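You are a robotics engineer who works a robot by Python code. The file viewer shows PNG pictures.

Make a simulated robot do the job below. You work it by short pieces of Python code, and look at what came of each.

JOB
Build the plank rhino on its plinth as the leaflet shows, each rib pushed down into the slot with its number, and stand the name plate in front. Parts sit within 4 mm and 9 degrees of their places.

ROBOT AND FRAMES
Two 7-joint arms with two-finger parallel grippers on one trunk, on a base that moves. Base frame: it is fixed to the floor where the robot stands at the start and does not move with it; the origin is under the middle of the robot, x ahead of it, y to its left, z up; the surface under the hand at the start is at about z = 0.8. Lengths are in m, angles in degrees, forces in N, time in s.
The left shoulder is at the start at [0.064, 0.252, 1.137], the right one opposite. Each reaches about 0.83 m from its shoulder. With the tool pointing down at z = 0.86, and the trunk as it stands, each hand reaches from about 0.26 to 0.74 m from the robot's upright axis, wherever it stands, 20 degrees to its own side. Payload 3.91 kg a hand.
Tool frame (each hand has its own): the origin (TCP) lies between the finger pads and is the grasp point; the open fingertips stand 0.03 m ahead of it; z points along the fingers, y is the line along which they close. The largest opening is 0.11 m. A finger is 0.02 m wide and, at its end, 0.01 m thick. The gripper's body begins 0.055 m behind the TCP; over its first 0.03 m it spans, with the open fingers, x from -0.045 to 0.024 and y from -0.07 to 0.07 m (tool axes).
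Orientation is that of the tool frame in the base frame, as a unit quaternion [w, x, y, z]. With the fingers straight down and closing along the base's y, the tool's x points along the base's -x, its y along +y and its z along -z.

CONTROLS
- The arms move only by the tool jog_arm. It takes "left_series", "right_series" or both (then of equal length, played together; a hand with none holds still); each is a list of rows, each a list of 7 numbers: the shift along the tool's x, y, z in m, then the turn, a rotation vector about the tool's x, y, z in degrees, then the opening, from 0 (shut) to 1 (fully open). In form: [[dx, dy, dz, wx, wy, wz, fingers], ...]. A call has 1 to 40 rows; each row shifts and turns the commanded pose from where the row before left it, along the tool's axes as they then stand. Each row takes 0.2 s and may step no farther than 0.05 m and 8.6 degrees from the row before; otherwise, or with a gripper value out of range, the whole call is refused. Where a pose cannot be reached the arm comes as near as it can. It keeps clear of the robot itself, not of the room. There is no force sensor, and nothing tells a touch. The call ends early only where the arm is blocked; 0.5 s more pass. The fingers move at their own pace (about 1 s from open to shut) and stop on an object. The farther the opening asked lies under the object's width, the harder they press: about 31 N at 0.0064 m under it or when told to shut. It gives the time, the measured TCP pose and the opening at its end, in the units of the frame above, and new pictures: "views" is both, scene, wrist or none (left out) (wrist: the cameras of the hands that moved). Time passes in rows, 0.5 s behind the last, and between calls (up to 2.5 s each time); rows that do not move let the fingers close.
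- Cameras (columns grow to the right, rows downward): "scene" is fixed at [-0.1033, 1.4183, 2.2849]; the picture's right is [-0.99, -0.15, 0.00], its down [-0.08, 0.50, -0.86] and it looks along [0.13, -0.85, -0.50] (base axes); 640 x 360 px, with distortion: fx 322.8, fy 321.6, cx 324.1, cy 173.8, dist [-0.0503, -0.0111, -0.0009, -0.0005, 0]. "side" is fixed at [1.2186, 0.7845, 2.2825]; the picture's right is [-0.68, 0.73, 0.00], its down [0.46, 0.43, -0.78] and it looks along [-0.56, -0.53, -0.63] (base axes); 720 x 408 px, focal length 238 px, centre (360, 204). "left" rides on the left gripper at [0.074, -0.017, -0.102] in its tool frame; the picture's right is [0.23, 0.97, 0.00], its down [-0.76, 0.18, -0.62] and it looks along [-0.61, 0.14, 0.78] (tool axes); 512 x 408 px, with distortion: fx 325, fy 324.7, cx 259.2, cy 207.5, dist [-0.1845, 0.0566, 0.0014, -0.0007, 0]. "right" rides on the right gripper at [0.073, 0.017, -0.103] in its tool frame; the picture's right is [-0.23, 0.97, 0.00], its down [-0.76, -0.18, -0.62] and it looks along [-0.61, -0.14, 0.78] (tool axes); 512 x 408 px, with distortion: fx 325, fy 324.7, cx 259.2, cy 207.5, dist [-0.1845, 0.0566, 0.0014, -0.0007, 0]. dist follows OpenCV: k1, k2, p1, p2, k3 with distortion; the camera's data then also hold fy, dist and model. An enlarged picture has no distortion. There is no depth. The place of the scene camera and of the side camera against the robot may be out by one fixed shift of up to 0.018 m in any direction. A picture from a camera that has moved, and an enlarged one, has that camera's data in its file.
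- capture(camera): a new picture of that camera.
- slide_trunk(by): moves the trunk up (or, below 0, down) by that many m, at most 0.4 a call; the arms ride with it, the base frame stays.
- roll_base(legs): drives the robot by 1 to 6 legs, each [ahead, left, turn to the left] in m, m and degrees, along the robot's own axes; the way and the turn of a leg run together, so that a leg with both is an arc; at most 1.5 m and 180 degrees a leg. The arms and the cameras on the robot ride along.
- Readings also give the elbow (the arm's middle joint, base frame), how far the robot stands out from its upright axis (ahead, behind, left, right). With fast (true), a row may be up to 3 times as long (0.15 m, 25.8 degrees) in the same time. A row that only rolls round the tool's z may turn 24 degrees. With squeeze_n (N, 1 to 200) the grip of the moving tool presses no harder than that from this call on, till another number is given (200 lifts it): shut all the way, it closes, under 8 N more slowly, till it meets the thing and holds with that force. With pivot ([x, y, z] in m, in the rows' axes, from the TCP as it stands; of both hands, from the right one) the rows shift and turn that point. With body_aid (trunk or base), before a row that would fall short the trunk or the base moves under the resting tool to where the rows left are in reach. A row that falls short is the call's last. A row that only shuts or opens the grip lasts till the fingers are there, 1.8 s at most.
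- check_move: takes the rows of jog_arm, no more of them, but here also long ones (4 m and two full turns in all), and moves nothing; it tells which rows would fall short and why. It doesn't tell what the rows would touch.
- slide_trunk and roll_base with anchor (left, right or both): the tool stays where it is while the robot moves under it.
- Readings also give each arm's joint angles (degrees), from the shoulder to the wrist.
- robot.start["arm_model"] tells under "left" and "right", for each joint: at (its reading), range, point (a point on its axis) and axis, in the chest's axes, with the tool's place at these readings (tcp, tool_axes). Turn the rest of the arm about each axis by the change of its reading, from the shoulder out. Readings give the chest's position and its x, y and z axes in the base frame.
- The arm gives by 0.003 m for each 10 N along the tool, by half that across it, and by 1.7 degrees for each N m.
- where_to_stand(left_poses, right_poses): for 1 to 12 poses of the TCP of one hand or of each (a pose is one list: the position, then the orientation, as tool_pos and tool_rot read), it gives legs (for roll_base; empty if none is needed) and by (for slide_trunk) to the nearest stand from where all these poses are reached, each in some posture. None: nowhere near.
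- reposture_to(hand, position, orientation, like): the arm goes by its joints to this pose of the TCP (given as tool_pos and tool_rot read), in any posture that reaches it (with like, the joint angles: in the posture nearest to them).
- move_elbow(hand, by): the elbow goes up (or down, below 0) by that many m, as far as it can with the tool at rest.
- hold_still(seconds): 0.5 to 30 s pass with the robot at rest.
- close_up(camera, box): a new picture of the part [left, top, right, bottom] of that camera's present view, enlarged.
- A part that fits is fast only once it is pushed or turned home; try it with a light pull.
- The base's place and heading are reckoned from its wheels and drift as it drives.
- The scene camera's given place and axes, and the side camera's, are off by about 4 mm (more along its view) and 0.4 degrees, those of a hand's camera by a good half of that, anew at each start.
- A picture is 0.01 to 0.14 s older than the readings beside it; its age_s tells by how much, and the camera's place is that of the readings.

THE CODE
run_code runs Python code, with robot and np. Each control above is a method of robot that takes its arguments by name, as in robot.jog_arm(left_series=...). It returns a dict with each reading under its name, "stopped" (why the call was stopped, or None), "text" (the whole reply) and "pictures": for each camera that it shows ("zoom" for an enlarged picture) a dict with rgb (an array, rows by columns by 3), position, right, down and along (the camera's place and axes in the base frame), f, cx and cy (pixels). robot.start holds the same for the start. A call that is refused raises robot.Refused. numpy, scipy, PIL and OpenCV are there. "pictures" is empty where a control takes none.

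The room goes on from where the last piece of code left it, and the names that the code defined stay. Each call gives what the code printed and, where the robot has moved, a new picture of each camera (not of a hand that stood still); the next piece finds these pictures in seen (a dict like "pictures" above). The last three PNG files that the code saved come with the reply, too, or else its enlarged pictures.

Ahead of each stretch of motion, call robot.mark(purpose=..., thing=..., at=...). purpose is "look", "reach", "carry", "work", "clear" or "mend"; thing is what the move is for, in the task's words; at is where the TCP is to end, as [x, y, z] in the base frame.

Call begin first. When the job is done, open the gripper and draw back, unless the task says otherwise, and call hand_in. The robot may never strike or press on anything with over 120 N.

Request:
begin()

```text
The code runs in /workdir/runs/start0.
t: 0.0
left_tool_pos: [0.4703, 0.1667, 1.1396]
left_tool_rot: [0.0, -0.002, 1.0, 0.0]
left_grip_width: 0.1101
left_joint angles: [128.0, 34.9, -71.1, 100.0, -75.5, 112.9, -110.3]
left_elbow: [0.3486, 0.4175, 1.2014]
right_tool_pos: [0.3836, -0.1995, 1.0943]
right_tool_rot: [0.0, 0.001, 1.0, 0.0]
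right_grip_width: 0.11
right_joint angles: [-12.6, 135.1, 59.6, 123.6, -56.8, 79.7, -113.9]
right_elbow: [0.2373, -0.4685, 1.3233]
trunk travel left (down, up): [-0.4, 0.114]
robot x, y, heading: [-0.0019, 0.0048, 0.2]
stands out: [0.518, 0.291, 0.493, 0.544]
chest position: [0.0454, 0.0008, 1.1451]
chest axes: [[0.8926, 0.0, -0.4508], [0.0, 1.0, 0.0], [0.4508, 0.0, 0.8926]]
at 0 s; pictures: scene, right, left, side
```

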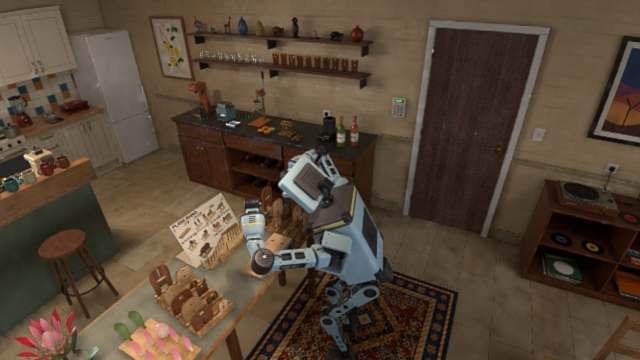

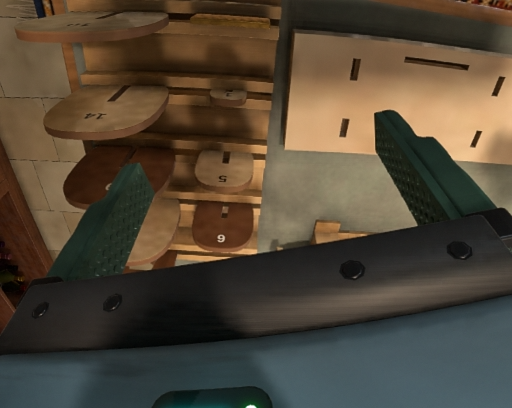

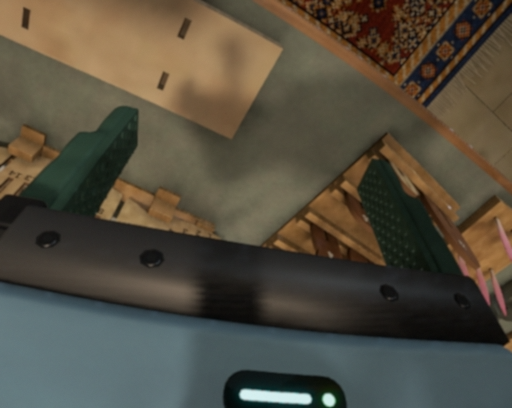

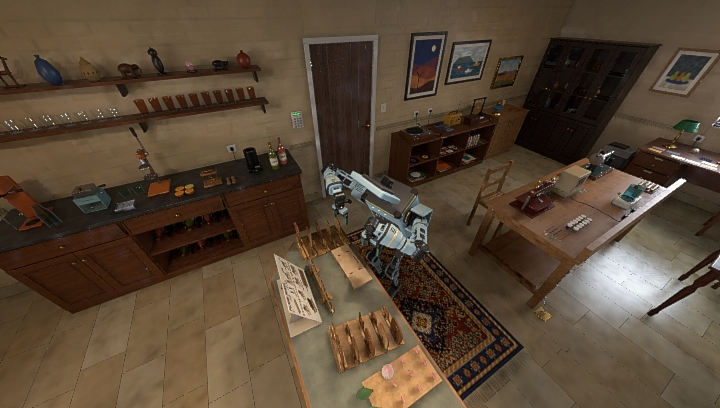

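```python
import numpy as np, cv2
from PIL import Image
print(robot.start.keys())
print(robot.start['arm_model'])
for k,v in robot.start['pictures'].items():
    print(k,{a:b for a,b in v.items() if a!='rgb'})
r=robot.close_up(camera='scene',box=[160,185,260,275])
Image.fromarray(r['pictures']['zoom']['rgb']).save('leaf.png')
print(r['text'])
print(r['pictures']['zoom']['rgb'].shape)
r=robot.close_up(camera='side',box=[260,210,420,380])
Image.fromarray(r['pictures']['zoom']['rgb']).save('side1.png')
r=robot.close_up(camera='scene',box=[130,170,330,345])
Image.fromarray(r['pictures']['zoom']['rgb']).save('scene1.png')
```

```text
dict_keys(['stopped', 'text', 't', 'left_tool_pos', 'left_tool_rot', 'left_grip_width', 'left_joint angles', 'left_elbow', 'right_tool_pos', 'right_tool_rot', 'right_grip_width', 'right_joint angles', 'right_elbow', 'trunk travel left (down, up)', 'robot x, y, heading', 'stands out', 'chest position', 'chest axes', 'pictures', 'arm_model'])
{'left': {'at': [128.03, 34.93, -71.05, 100.03, -75.45, 112.91, -110.28], 'range': [[-66.0, 170.0], [-23.0, 147.0], [-147.0, 147.0], [2.0, 144.0], [-164.0, 164.0], [-115.0, 115.0], [-172.0, 172.0]], 'point': [[0.02, 0.182, 0.0], [0.02, 0.252, 0.0], [0.0845, 0.3092, 0.0504], [0.2417, 0.4193, 0.1858], [0.2728, 0.3473, 0.2522], [0.2959, 0.1669, 0.355], [0.3207, 0.1669, 0.306]], 'axis': [[0.0, -1.0, 0.0], [-0.6161, 0.0, 0.7877], [-0.6458, -0.5726, -0.5051], [0.7291, -0.2662, -0.6305], [-0.1105, 0.8633, -0.4924], [0.8369, 0.3481, 0.4225], [-0.4508, 0.0005, 0.8926]], 'slides': [False, False, False, False, False, False, False], 'tcp': [0.3816, 0.1668, 0.1854], 'tool_axes': [[-0.8926, -0.0015, -0.4508], [-0.0011, 1.0, -0.0011], [0.4508, -0.0005, -0.8926]]}, 'right': {'at': [-12.6, 135.07, 59.63, 123.6, -56.75, 79.73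, -113.88], 'range': [[-66.0, 170.0], [-23.0, 147.0], [-147.0, 147.0], [2.0, 144.0], [-164.0, 164.0], [-115.0, 115.0], [-172.0, 172.0]], 'point': [[0.02, -0.182, 0.0], [0.02, -0.252, 0.0], [0.0354, -0.3225, 0.069], [0.0902, -0.4687, 0.2445], [0.1473, -0.3878, 0.2718], [0.2384, -0.1999, 0.2763], [0.2632, -0.1998, 0.2271]], 'axis': [[0.0, -1.0, 0.0], [-0.9759, 0.0, 0.2181], [0.1544, -0.7063, 0.6909], [-0.7641, 0.3579, 0.5367], [0.4362, 0.8996, 0.0211], [-0.8164, 0.4055, -0.4112], [0.4502, 0.0008, -0.8929]], 'slides': [False, False, False, False, False, False, False], 'tcp': [0.324, -0.1997, 0.1066], 'tool_axes': [[-0.8929, 0.0008, -0.4502], [0.0004, 1.0, 0.0011], [0.4502, 0.0008, -0.8929]]}}
scene {'position': array([-0.1033,  1.4183,  2.2849]), 'right': array([-0.9883, -0.1523,  0.    ]), 'down': array([-0.0769,  0.499 , -0.8632]), 'along': array([ 0.1315, -0.8531, -0.5049]), 'f': 322.8, 'cx': 324.1, 'cy': 173.8, 'fy': 321.6, 'dist': array([-0.0503, -0.0111, -0.0009, -0.0005,  0.    ]), 'model': 'radial', 'age_s': 0.047}
right {'position': array([ 0.3092, -0.1831,  1.1984]), 'right': array([ 2.283e-01,  9.736e-01, -1.000e-04]), 'down': array([ 0.7615, -0.1785,  0.6232]), 'along': array([ 0.6067, -0.1423, -0.7821]), 'f': 325.0, 'cx': 259.2, 'cy': 207.5, 'fy': 324.7, 'dist': array([-0.1845,  0.0566,  0.0014, -0.0007,  0.    ]), 'model': 'radial', 'age_s': 0.032}
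left {'position': array([0.3948, 0.1509, 1.2421]), 'right': array([-2.280e-01,  9.737e-01, -8.000e-04]), 'down': array([0.7616, 0.1789, 0.6228]), 'along': array([ 0.6066,  0.1414, -0.7823]), 'f': 325.0, 'cx': 259.2, 'cy': 207.5, 'fy': 324.7, 'dist': array([-0.1845,  0.0566,  0.0014, -0.0007,  0.    ]), 'model': 'radial', 'age_s': 0.036}
side {'position': array([1.2186, 0.7845, 2.2825]), 'right': array([-0.6845,  0.729 ,  0.    ]), 'down': array([ 0.4606,  0.4326, -0.775 ]), 'along': array([-0.565 , -0.5305, -0.6319]), 'f': 238.1, 'cx': 360.0, 'cy': 204.0, 'age_s': 0.025}
3.87 times; it has an f, cx and cy of its own
(358, 640, 3)
at 0 s; pictures: leaf.png, side1.png, scene1.png
```

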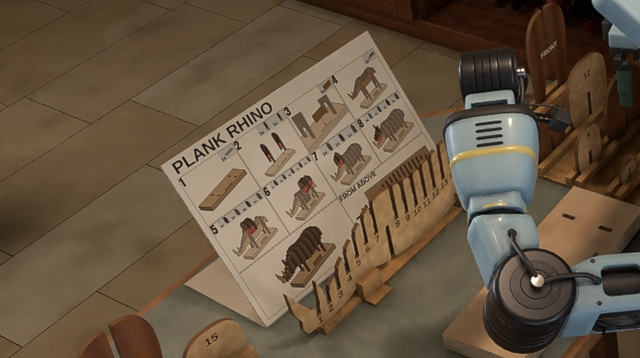

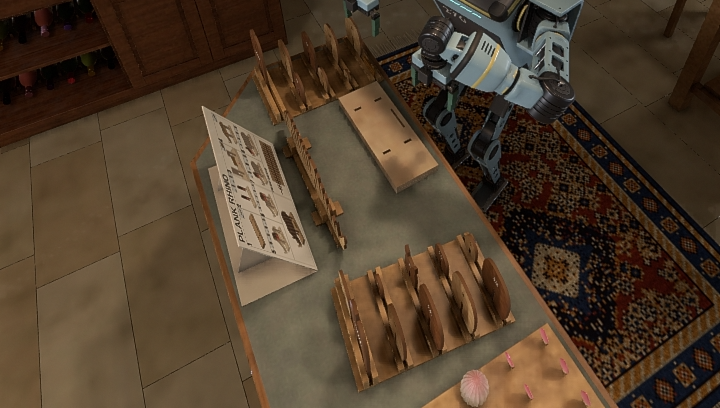

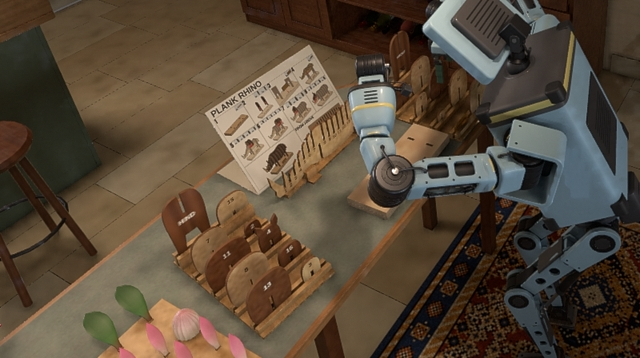

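```python
def zoom(cam,box,name,up=1):
    r=robot.close_up(camera=cam,box=box)
    p=r['pictures']['zoom']
    im=Image.fromarray(p['rgb'])
    if up!=1: im=im.resize((int(im.width*up),int(im.height*up)),Image.LANCZOS)
    im.save(name)
    print(name,r['text'],p['rgb'].shape,{a:b for a,b in p.items() if a!='rgb'})
    return p
a=zoom('scene',[160,188,250,238],'a.png',2)
b=zoom('scene',[170,222,260,272],'b.png',2)
c=zoom('side',[260,248,350,330],'c.png',2)
```

```text
a.png 6.92 times; it has an f, cx and cy of its own (358, 640, 3) {'position': array([-0.1033,  1.4183,  2.2849]), 'right': array([-0.9883, -0.1523,  0.    ]), 'down': array([-0.0769,  0.499 , -0.8632]), 'along': array([ 0.1315, -0.8531, -0.5049]), 'f': 2234.7, 'cx': 1154.6, 'cy': -97.7, 'age_s': 0.047}
b.png 6.91 times; it has an f, cx and cy of its own (358, 640, 3) {'position': array([-0.1033,  1.4183,  2.2849]), 'right': array([-0.9883, -0.1523,  0.    ]), 'down': array([-0.0769,  0.499 , -0.8632]), 'along': array([ 0.1315, -0.8531, -0.5049]), 'f': 2229.8, 'cx': 1083.8, 'cy': -335.8, 'age_s': 0.047}
c.png 4.97 times; it has an f, cx and cy of its own (408, 720, 3) {'position': array([1.2186, 0.7845, 2.2825]), 'right': array([-0.6845,  0.729 ,  0.    ]), 'down': array([ 0.4606,  0.4326, -0.775 ]), 'along': array([-0.565 , -0.5305, -0.6319]), 'f': 1184.4, 'cx': 633.7, 'cy': -218.9, 'age_s': 0.025}
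at 0 s; pictures: a.png, b.png, c.png
```

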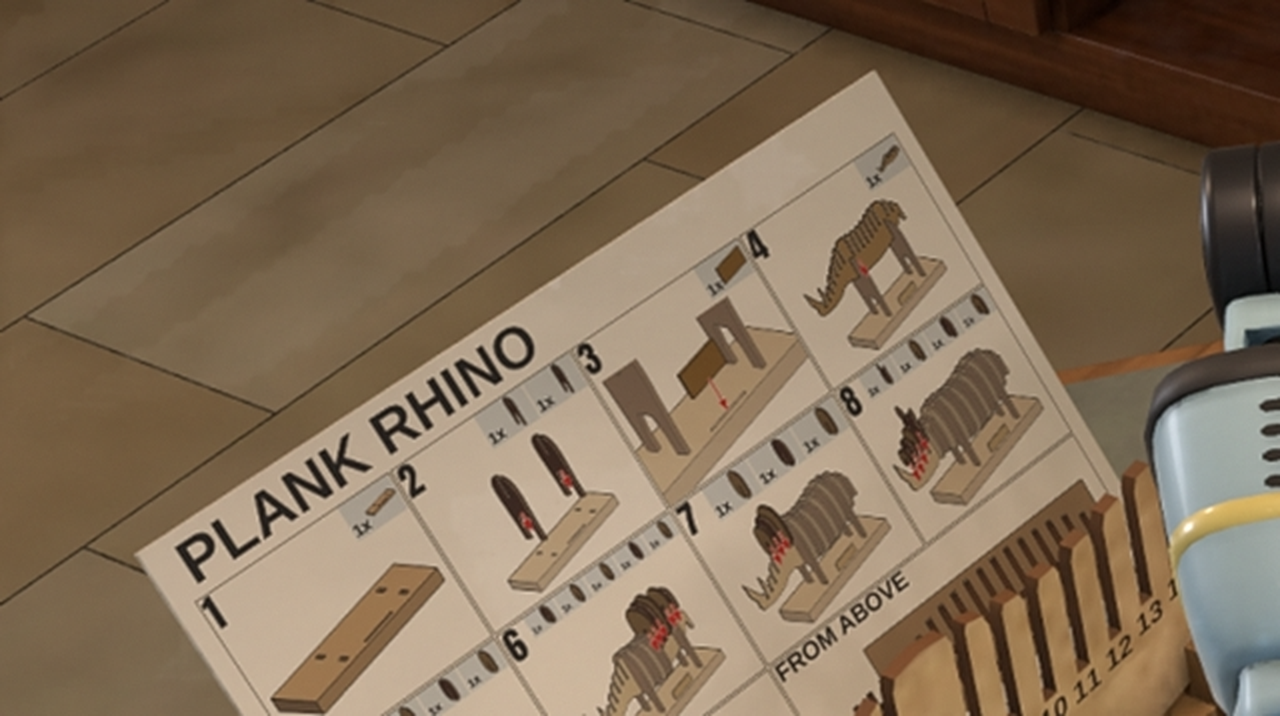

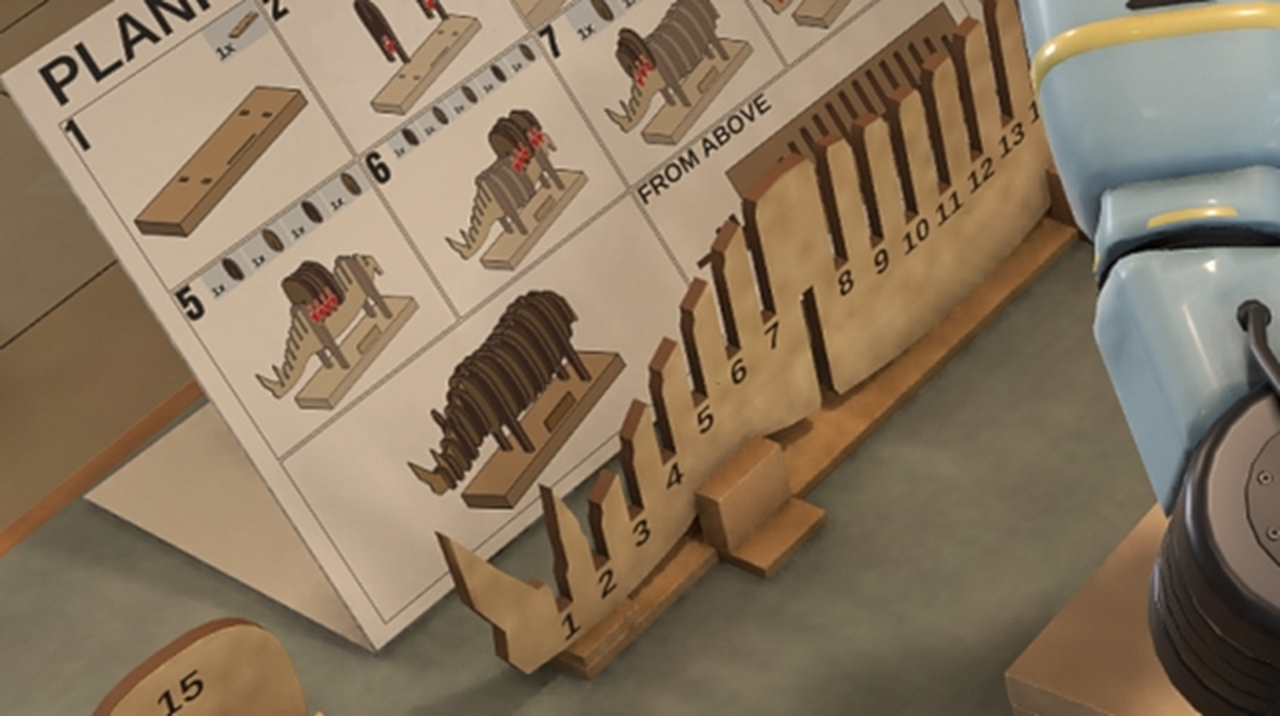

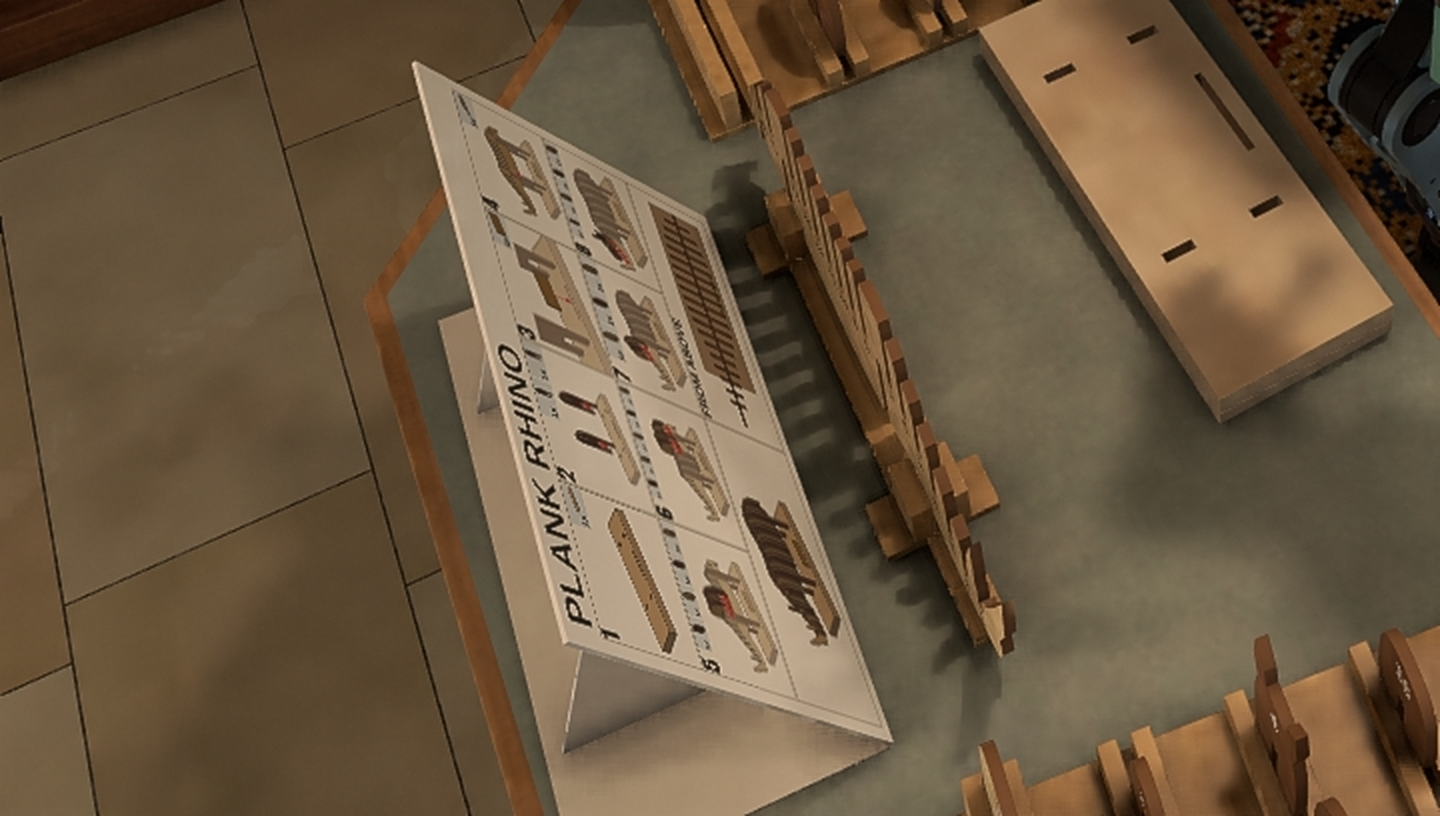

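```python
L1=zoom('scene',[140,258,240,342],'a.png',2)
R1=zoom('scene',[250,178,330,245],'b.png',2)
L2=zoom('side',[322,300,412,380],'c.png',2)
```

```text
a.png 3.96 times; it has an f, cx and cy of its own (358, 640, 3) {'position': array([-0.1033,  1.4183,  2.2849]), 'right': array([-0.9883, -0.1523,  0.    ]), 'down': array([-0.0769,  0.499 , -0.8632]), 'along': array([ 0.1315, -0.8531, -0.5049]), 'f': 1279.6, 'cx': 866.7, 'cy': -337.8, 'age_s': 0.047}
b.png 5.30 times; it has an f, cx and cy of its own (358, 640, 3) {'position': array([-0.1033,  1.4183,  2.2849]), 'right': array([-0.9883, -0.1523,  0.    ]), 'down': array([-0.0769,  0.499 , -0.8632]), 'along': array([ 0.1315, -0.8531, -0.5049]), 'f': 1709.8, 'cx': 501.7, 'cy': -22.7, 'age_s': 0.047}
c.png 5.10 times; it has an f, cx and cy of its own (408, 720, 3) {'position': array([1.2186, 0.7845, 2.2825]), 'right': array([-0.6845,  0.729 ,  0.    ]), 'down': array([ 0.4606,  0.4326, -0.775 ]), 'along': array([-0.565 , -0.5305, -0.6319]), 'f': 1214.1, 'cx': 324.3, 'cy': -489.6, 'age_s': 0.025}
at 0 s; pictures: a.png, b.png, c.png
```

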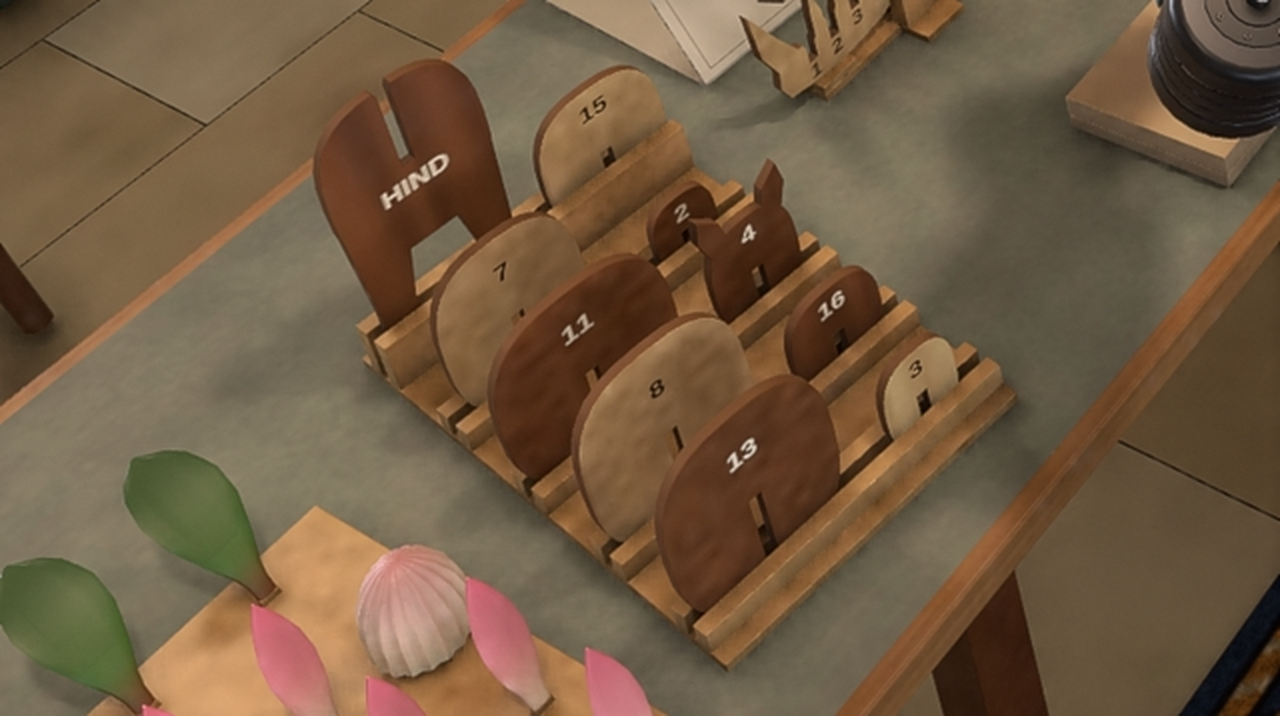

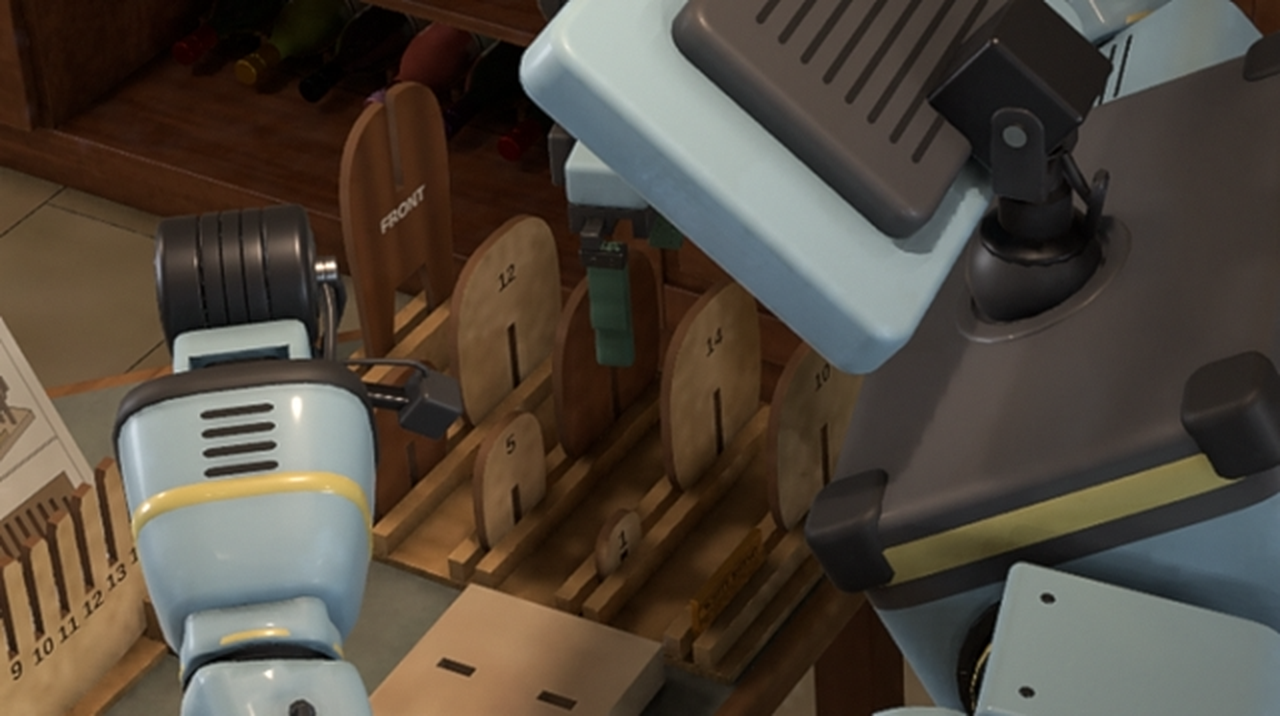

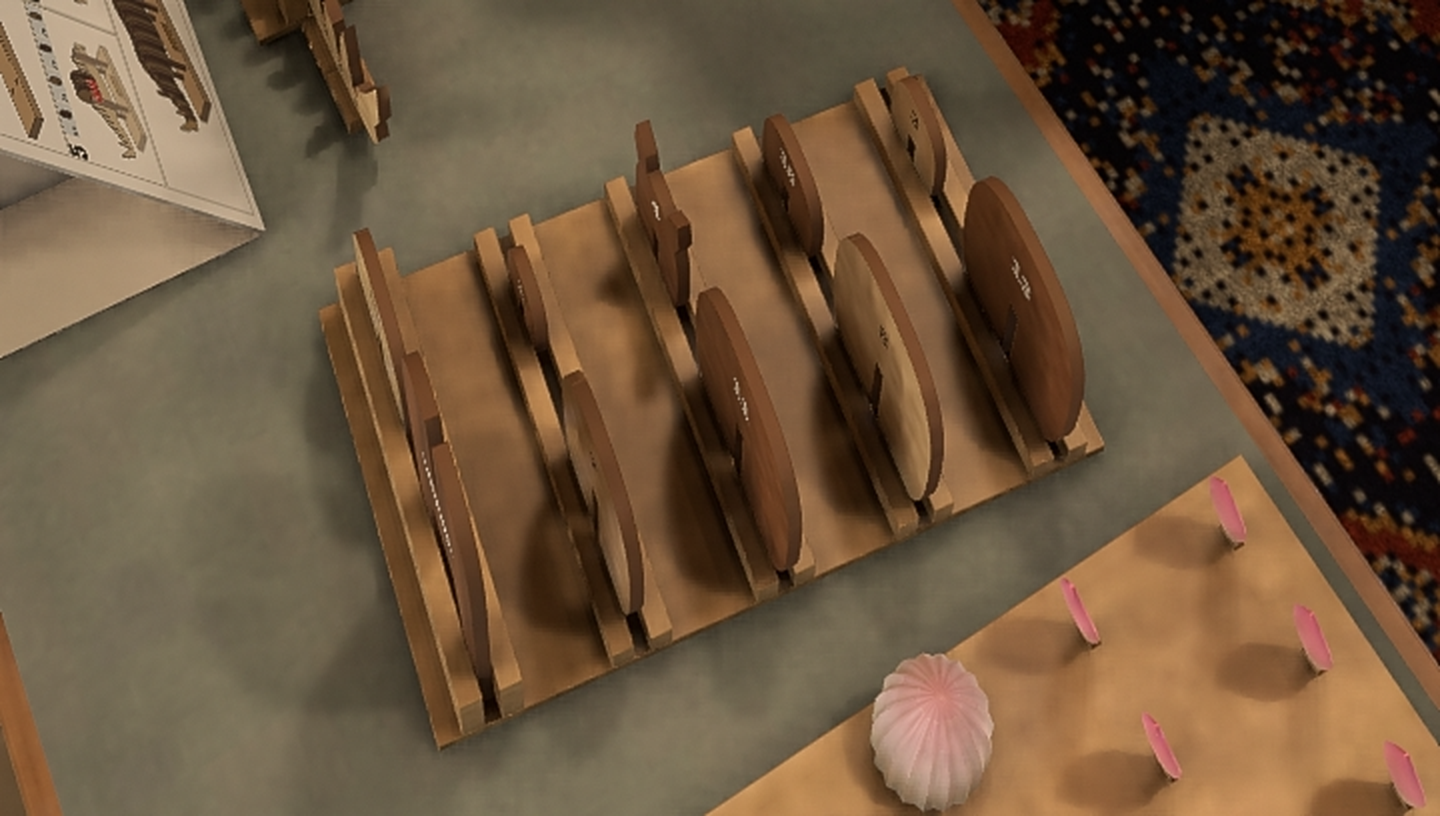

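```python
R2=zoom('side',[288,215,358,270],'a.png',2)
R3=zoom('right',[0,0,290,280],'b.png',2)
P3=zoom('right',[270,0,512,260],'c.png',2)
```

```text
a.png 7.42 times; it has an f, cx and cy of its own (408, 720, 3) {'position': array([1.2186, 0.7845, 2.2825]), 'right': array([-0.6845,  0.729 ,  0.    ]), 'down': array([ 0.4606,  0.4326, -0.775 ]), 'along': array([-0.565 , -0.5305, -0.6319]), 'f': 1765.9, 'cx': 634.5, 'cy': -81.6, 'age_s': 0.025}
b.png 1.25 times; it has an f, cx and cy of its own (410, 512, 3) {'position': array([ 0.3092, -0.1831,  1.1984]), 'right': array([ 2.283e-01,  9.736e-01, -1.000e-04]), 'down': array([ 0.7615, -0.1785,  0.6232]), 'along': array([ 0.6067, -0.1423, -0.7821]), 'f': 407.7, 'cx': 384.6, 'cy': 307.1, 'age_s': 0.032}
c.png 1.35 times; it has an f, cx and cy of its own (410, 512, 3) {'position': array([ 0.3092, -0.1831,  1.1984]), 'right': array([ 2.283e-01,  9.736e-01, -1.000e-04]), 'down': array([ 0.7615, -0.1785,  0.6232]), 'along': array([ 0.6067, -0.1423, -0.7821]), 'f': 437.7, 'cx': 98.8, 'cy': 330.4, 'age_s': 0.032}
at 0 s; pictures: a.png, b.png, c.png
```

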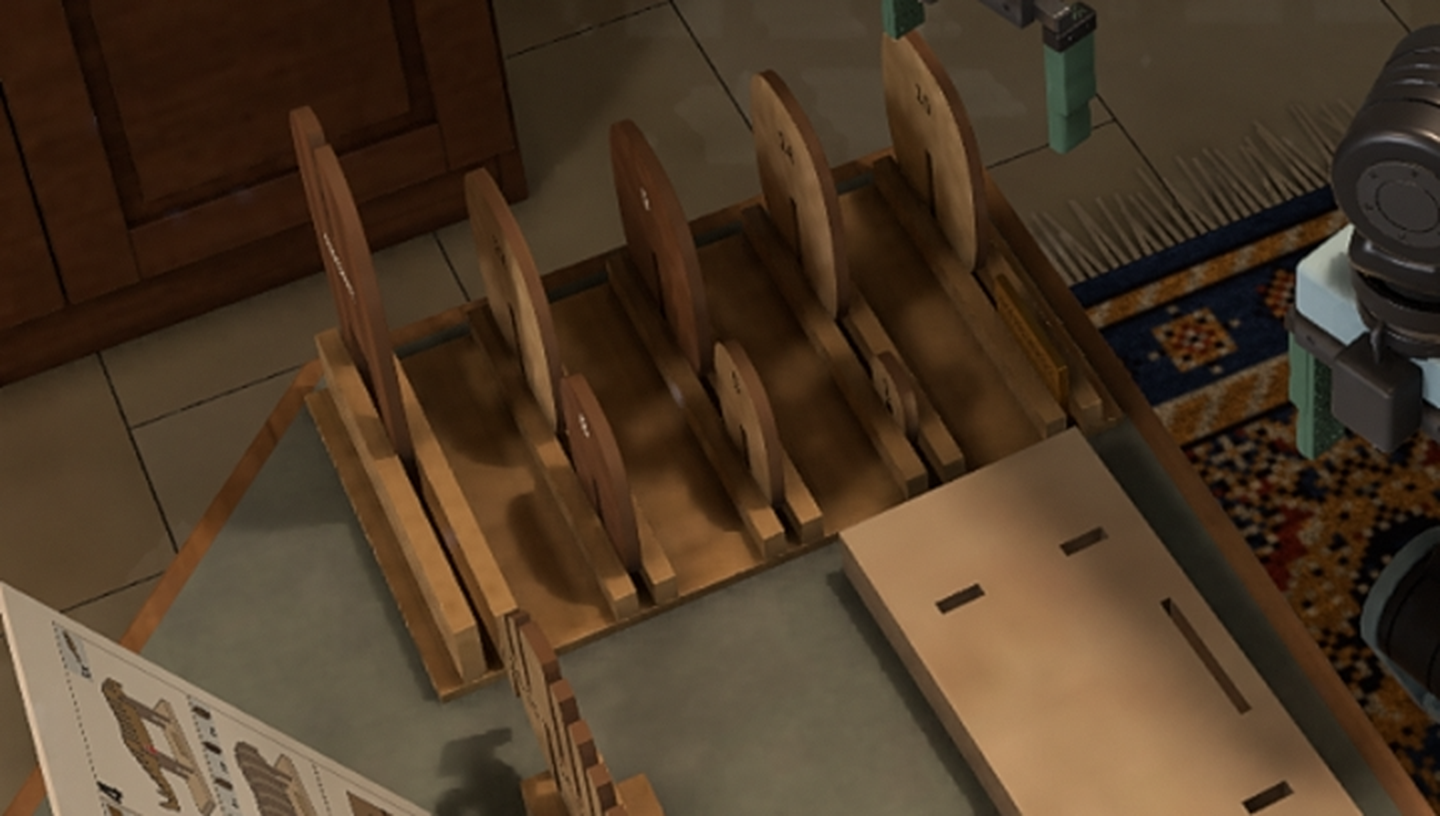

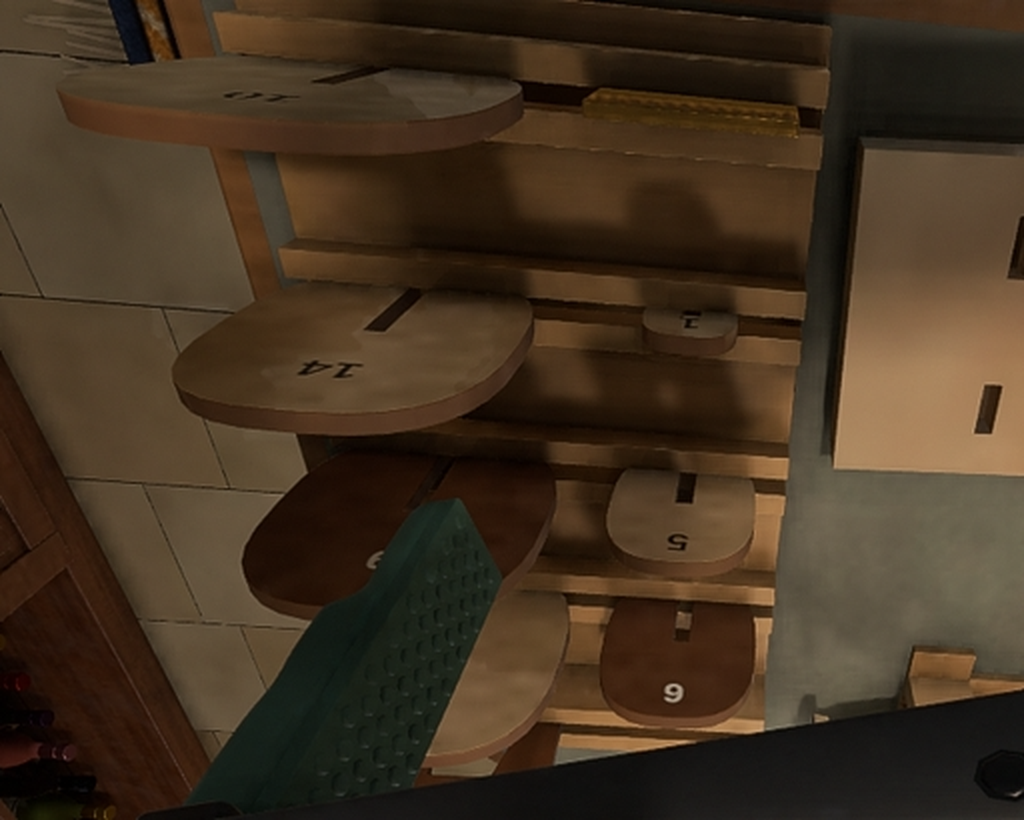

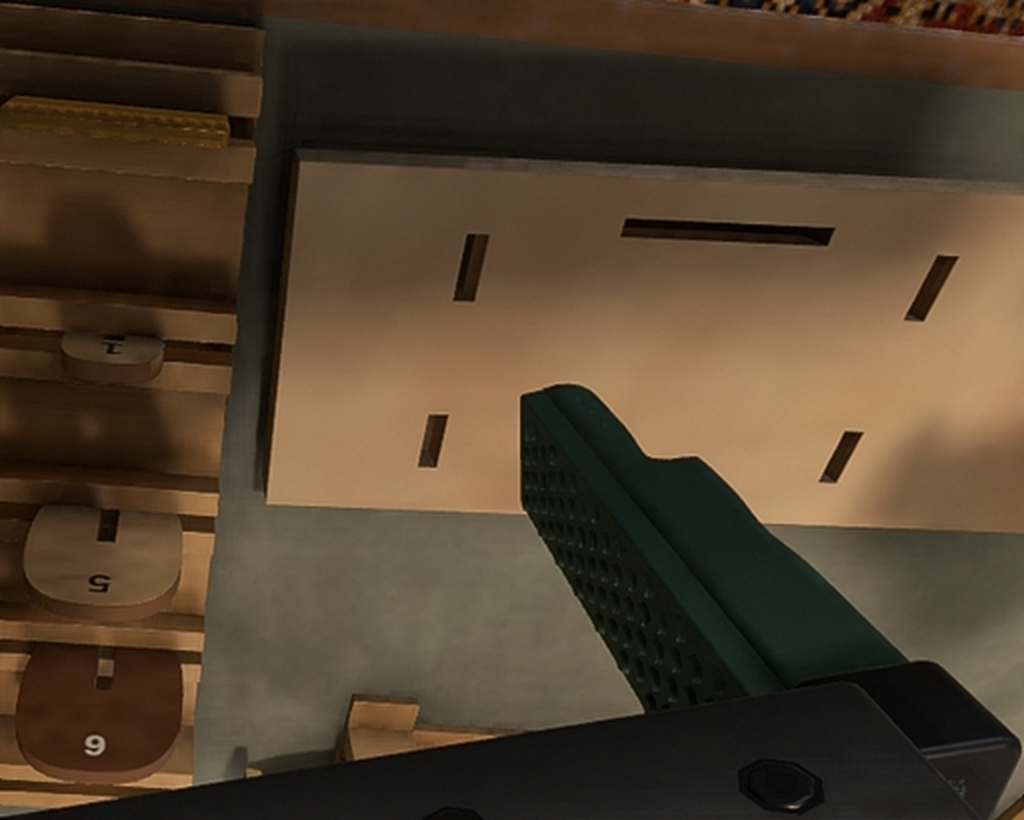

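```python
import pickle, time
from scipy.spatial.transform import Rotation as Rot
from scipy.optimize import least_squares
np.set_printoptions(precision=4,suppress=True,linewidth=160)
def camR(c):
    M=np.array([c['right'],c['down'],c['along']],float)
    U,S,Vt=np.linalg.svd(M); return U@Vt
def Kd(c):
    K=np.array([[c['f'],0,c['cx']],[0,c.get('fy',c['f']),c['cy']],[0,0,1.]])
    d=np.array(c.get('dist',np.zeros(5)),float)
    return K,d
def proj(c,P):
    P=np.asarray(P,float); sh=P.shape[:-1]
    Q=(P.reshape(-1,3)-c['position'])@camR(c).T
    x=Q[:,0]/Q[:,2]; y=Q[:,1]/Q[:,2]
    K,d=Kd(c)
    r2=x*x+y*y; k=1+d[0]*r2+d[1]*r2*r2+d[4]*r2**3
    xd=x*k+2*d[2]*x*y+d[3]*(r2+2*x*x); yd=y*k+d[2]*(r2+2*y*y)+2*d[3]*x*y
    return np.stack([K[0,0]*xd+K[0,2],K[1,1]*yd+K[1,2]],-1).reshape(sh+(2,))
def ray(c,uv):
    K,d=Kd(c)
    uv=np.asarray(uv,float).reshape(-1,1,2)
    xy=cv2.undistortPointsIter(uv,K,d,None,None,(3,50,1e-9)).reshape(-1,2)
    v=np.c_[xy,np.ones(len(xy))]@camR(c)
    return v/np.linalg.norm(v,axis=1,keepdims=True)
def onplane(c,uv,z=None,p0=None,n=None):
    if z is not None: p0=np.array([0,0,z]); n=np.array([0,0,1.])
    v=ray(c,uv); t=((p0-c['position'])@n)/(v@n)
    return c['position']+v*t[:,None]
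def tri(obs):
    A=np.zeros((3,3)); b=np.zeros(3)
    for c,uv in obs:
        v=ray(c,uv)[0]; M=np.eye(3)-np.outer(v,v); A+=M; b+=M@c['position']
    P=np.linalg.solve(A,b)
    e=[np.linalg.norm(np.cross(ray(c,uv)[0],P-c['position'])) for c,uv in obs]
    return P,np.array(e)
def h(u,v,up=2): return ((u+0.5)/up-0.5,(v+0.5)/up-0.5)
def ortho(c,p0,ex,ey,w,hh,res):
    # picture of plane: col along ex, row along ey
    us=(np.arange(int(w/res)))*res; vs=(np.arange(int(hh/res)))*res
    U,V=np.meshgrid(us,vs)
    P=np.asarray(p0)+U[...,None]*np.asarray(ex)+V[...,None]*np.asarray(ey)
    uv=proj(c,P).astype(np.float32)
    return cv2.remap(c['rgb'],uv[...,0],uv[...,1],cv2.INTER_CUBIC)
def save(a,name,up=1):
    im=Image.fromarray(a)
    if up!=1: im=im.resize((int(im.width*up),int(im.height*up)),Image.LANCZOS)
    im.save(name)
S0=robot.start['pictures']
# plinth slot centres: right cam zoom P3, side zoom R2/c, left
print('near-right', tri([(P3,h(471,267)),(R2,h(1084,541))]))
print('far-right', tri([(P3,h(433,440)),(R2,h(960,598))]))
print('near-left', tri([(P3,h(931,288)),(c,h(1266,206)),(S0['left'],(184,28))]))
print('far-left', tri([(P3,h(841,457)),(c,h(1178,251)),(S0['left'],(162.5,80.5))]))
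print('near-left RL', tri([(P3,h(931,288)),(S0['left'],(184,28))]))
print('far-left RL', tri([(P3,h(841,457)),(S0['left'],(162.5,80.5))]))
PL=zoom('left',[0,0,300,160],'a.png',2)
```

```text
near-right (array([ 0.4196, -0.1007,  0.843 ]), array([0.0023, 0.0023]))
far-right (array([ 0.4881, -0.12  ,  0.8429]), array([0.0014, 0.0014]))
near-left (array([0.4689, 0.0764, 0.8395]), array([0.0037, 0.0026, 0.0024]))
far-left (array([0.5379, 0.0569, 0.8391]), array([0.0031, 0.0016, 0.0027]))
near-left RL (array([0.4714, 0.0773, 0.8344]), array([0.002, 0.002]))
far-left RL (array([0.5404, 0.0577, 0.835 ]), array([0.0023, 0.0023]))
a.png 1.47 times; it has an f, cx and cy of its own (410, 512, 3) {'position': array([0.3948, 0.1509, 1.2421]), 'right': array([-0.228 ,  0.9737, -0.0008]), 'down': array([0.7616, 0.1789, 0.6228]), 'along': array([ 0.6066,  0.1414, -0.7823]), 'f': 477.0, 'cx': 446.6, 'cy': 360.1, 'age_s': 0.036}
at 0 s; pictures: a.png
```

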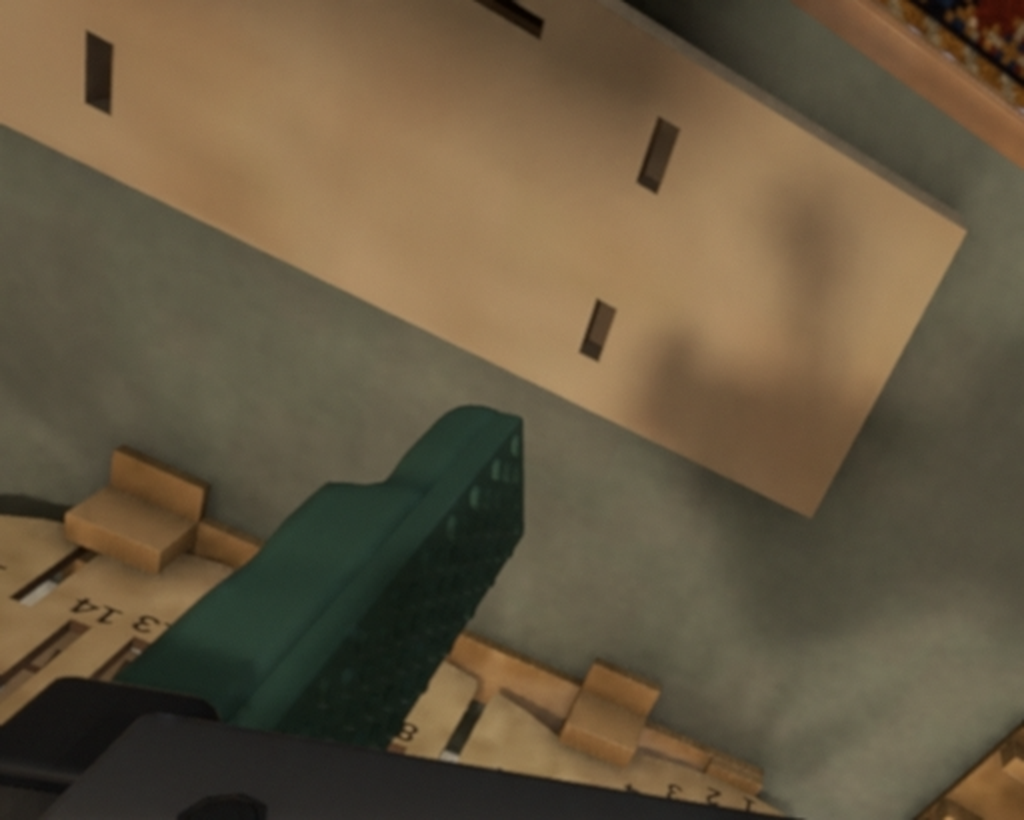

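```python
for k in robot.start:
    if k not in('pictures','arm_model','text'): print(k,repr(robot.start[k]))
print(repr(S0['left']['position'].tolist()))
r=robot.capture(camera='left'); print(r.keys()); print(r['text']); print({a:b for a,b in r['pictures']['left'].items() if a!='rgb'})
r=robot.capture(camera='right'); print({a:b for a,b in r['pictures']['right'].items() if a!='rgb'})
def mosaic(cam,box,k=4,margin=0):
    """high-res undistorted virtual picture of a part of a camera's view (k times)"""
    base=robot.capture(camera=cam)['pictures'][cam]
    H,W=base['rgb'].shape[:2]
    l,t,rr,b=box
    f=base['f']*k
    K,d=Kd(base)
    pts=np.array([[l,t],[rr,t],[l,b],[rr,b],[(l+rr)/2,t],[(l+rr)/2,b],[l,(t+b)/2],[rr,(t+b)/2]],float)
    xy=cv2.undistortPointsIter(pts.reshape(-1,1,2),K,d,None,None,(3,50,1e-9)).reshape(-1,2)
    x0,y0=xy.min(0); x1,y1=xy.max(0)
    ow,oh=int((x1-x0)*f),int((y1-y0)*f)
    out=np.zeros((oh,ow,3),np.float32); wt=np.zeros((oh,ow),np.float32)
    cx,cy=-x0*f,-y0*f
    tw,th=W/k,H/k
    nx=max(1,int(np.ceil((rr-l-tw)/(tw*0.8)))+1); ny=max(1,int(np.ceil((b-t-th)/(th*0.8)))+1)
    xs=np.linspace(l,max(l,rr-tw),nx); ys=np.linspace(t,max(t,b-th),ny)
    for y in ys:
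        for x in xs:
            x=min(x,W-tw); y=min(y,H-th)
            z=robot.close_up(camera=cam,box=[float(x),float(y),float(x+tw),float(y+th)])['pictures']['zoom']
            s=f/z['f']
            M=np.array([[s,0,cx-s*z['cx']],[0,s,cy-s*z['cy']]])
            hh,ww=z['rgb'].shape[:2]
            w=np.minimum.outer(np.minimum(np.arange(hh),np.arange(hh)[::-1]),np.minimum(np.arange(ww),np.arange(ww)[::-1])).astype(np.float32)
            w=np.clip(w-1,0,30)
            im=cv2.warpAffine(z['rgb'].astype(np.float32),M,(ow,oh),flags=cv2.INTER_CUBIC,borderMode=cv2.BORDER_REPLICATE)
            w=cv2.warpAffine(w,M,(ow,oh))
            out+=im*w[...,None]; wt+=w
    out=np.clip(out/np.maximum(wt,1e-6)[...,None],0,255).astype(np.uint8)
    return dict(rgb=out,position=base['position'],right=base['right'],down=base['down'],along=base['along'],f=f,cx=cx,cy=cy,cam=cam)
t=time.time()
MR0=mosaic('right',[0,0,512,300],3)
ML0=mosaic('left',[0,0,512,300],3)
print(time.time()-t, MR0['rgb'].shape)
save(MR0['rgb'],'a.png'); save(ML0['rgb'],'b.png')
```

```text
stopped None
t 0.0
left_tool_pos [0.4703, 0.1667, 1.1396]
left_tool_rot [0.0, -0.002, 1.0, 0.0]
left_grip_width 0.1101
left_joint angles [128.0, 34.9, -71.1, 100.0, -75.5, 112.9, -110.3]
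left_elbow [0.3486, 0.4175, 1.2014]
right_tool_pos [0.3836, -0.1995, 1.0943]
right_tool_rot [0.0, 0.001, 1.0, 0.0]
right_grip_width 0.11
right_joint angles [-12.6, 135.1, 59.6, 123.6, -56.8, 79.7, -113.9]
right_elbow [0.2373, -0.4685, 1.3233]
trunk travel left (down, up) [-0.4, 0.114]
robot x, y, heading [-0.0019, 0.0048, 0.2]
stands out [0.518, 0.291, 0.493, 0.544]
chest position [0.0454, 0.0008, 1.1451]
chest axes [[0.8926, 0.0, -0.4508], [0.0, 1.0, 0.0], [0.4508, 0.0, 0.8926]]
[0.3948, 0.1509, 1.2421]
dict_keys(['stopped', 'text', 'taken', 'pictures'])
taken
{'position': array([0.3948, 0.1509, 1.2421]), 'right': array([-0.228 ,  0.9737, -0.0008]), 'down': array([0.7616, 0.1789, 0.6228]), 'along': array([ 0.6066,  0.1414, -0.7823]), 'f': 325.0, 'cx': 259.2, 'cy': 207.5, 'fy': 324.7, 'dist': array([-0.1845,  0.0566,  0.0014, -0.0007,  0.    ]), 'model': 'radial', 'age_s': 0.036}
{'position': array([ 0.3092, -0.1831,  1.1984]), 'right': array([ 0.2283,  0.9736, -0.0001]), 'down': array([ 0.7615, -0.1785,  0.6232]), 'along': array([ 0.6067, -0.1423, -0.7821]), 'f': 325.0, 'cx': 259.2, 'cy': 207.5, 'fy': 324.7, 'dist': array([-0.1845,  0.0566,  0.0014, -0.0007,  0.    ]), 'model': 'radial', 'age_s': 0.032}
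25.393478393554688 (1050, 1807, 3)
at 0 s; pictures: a.png, b.png
```

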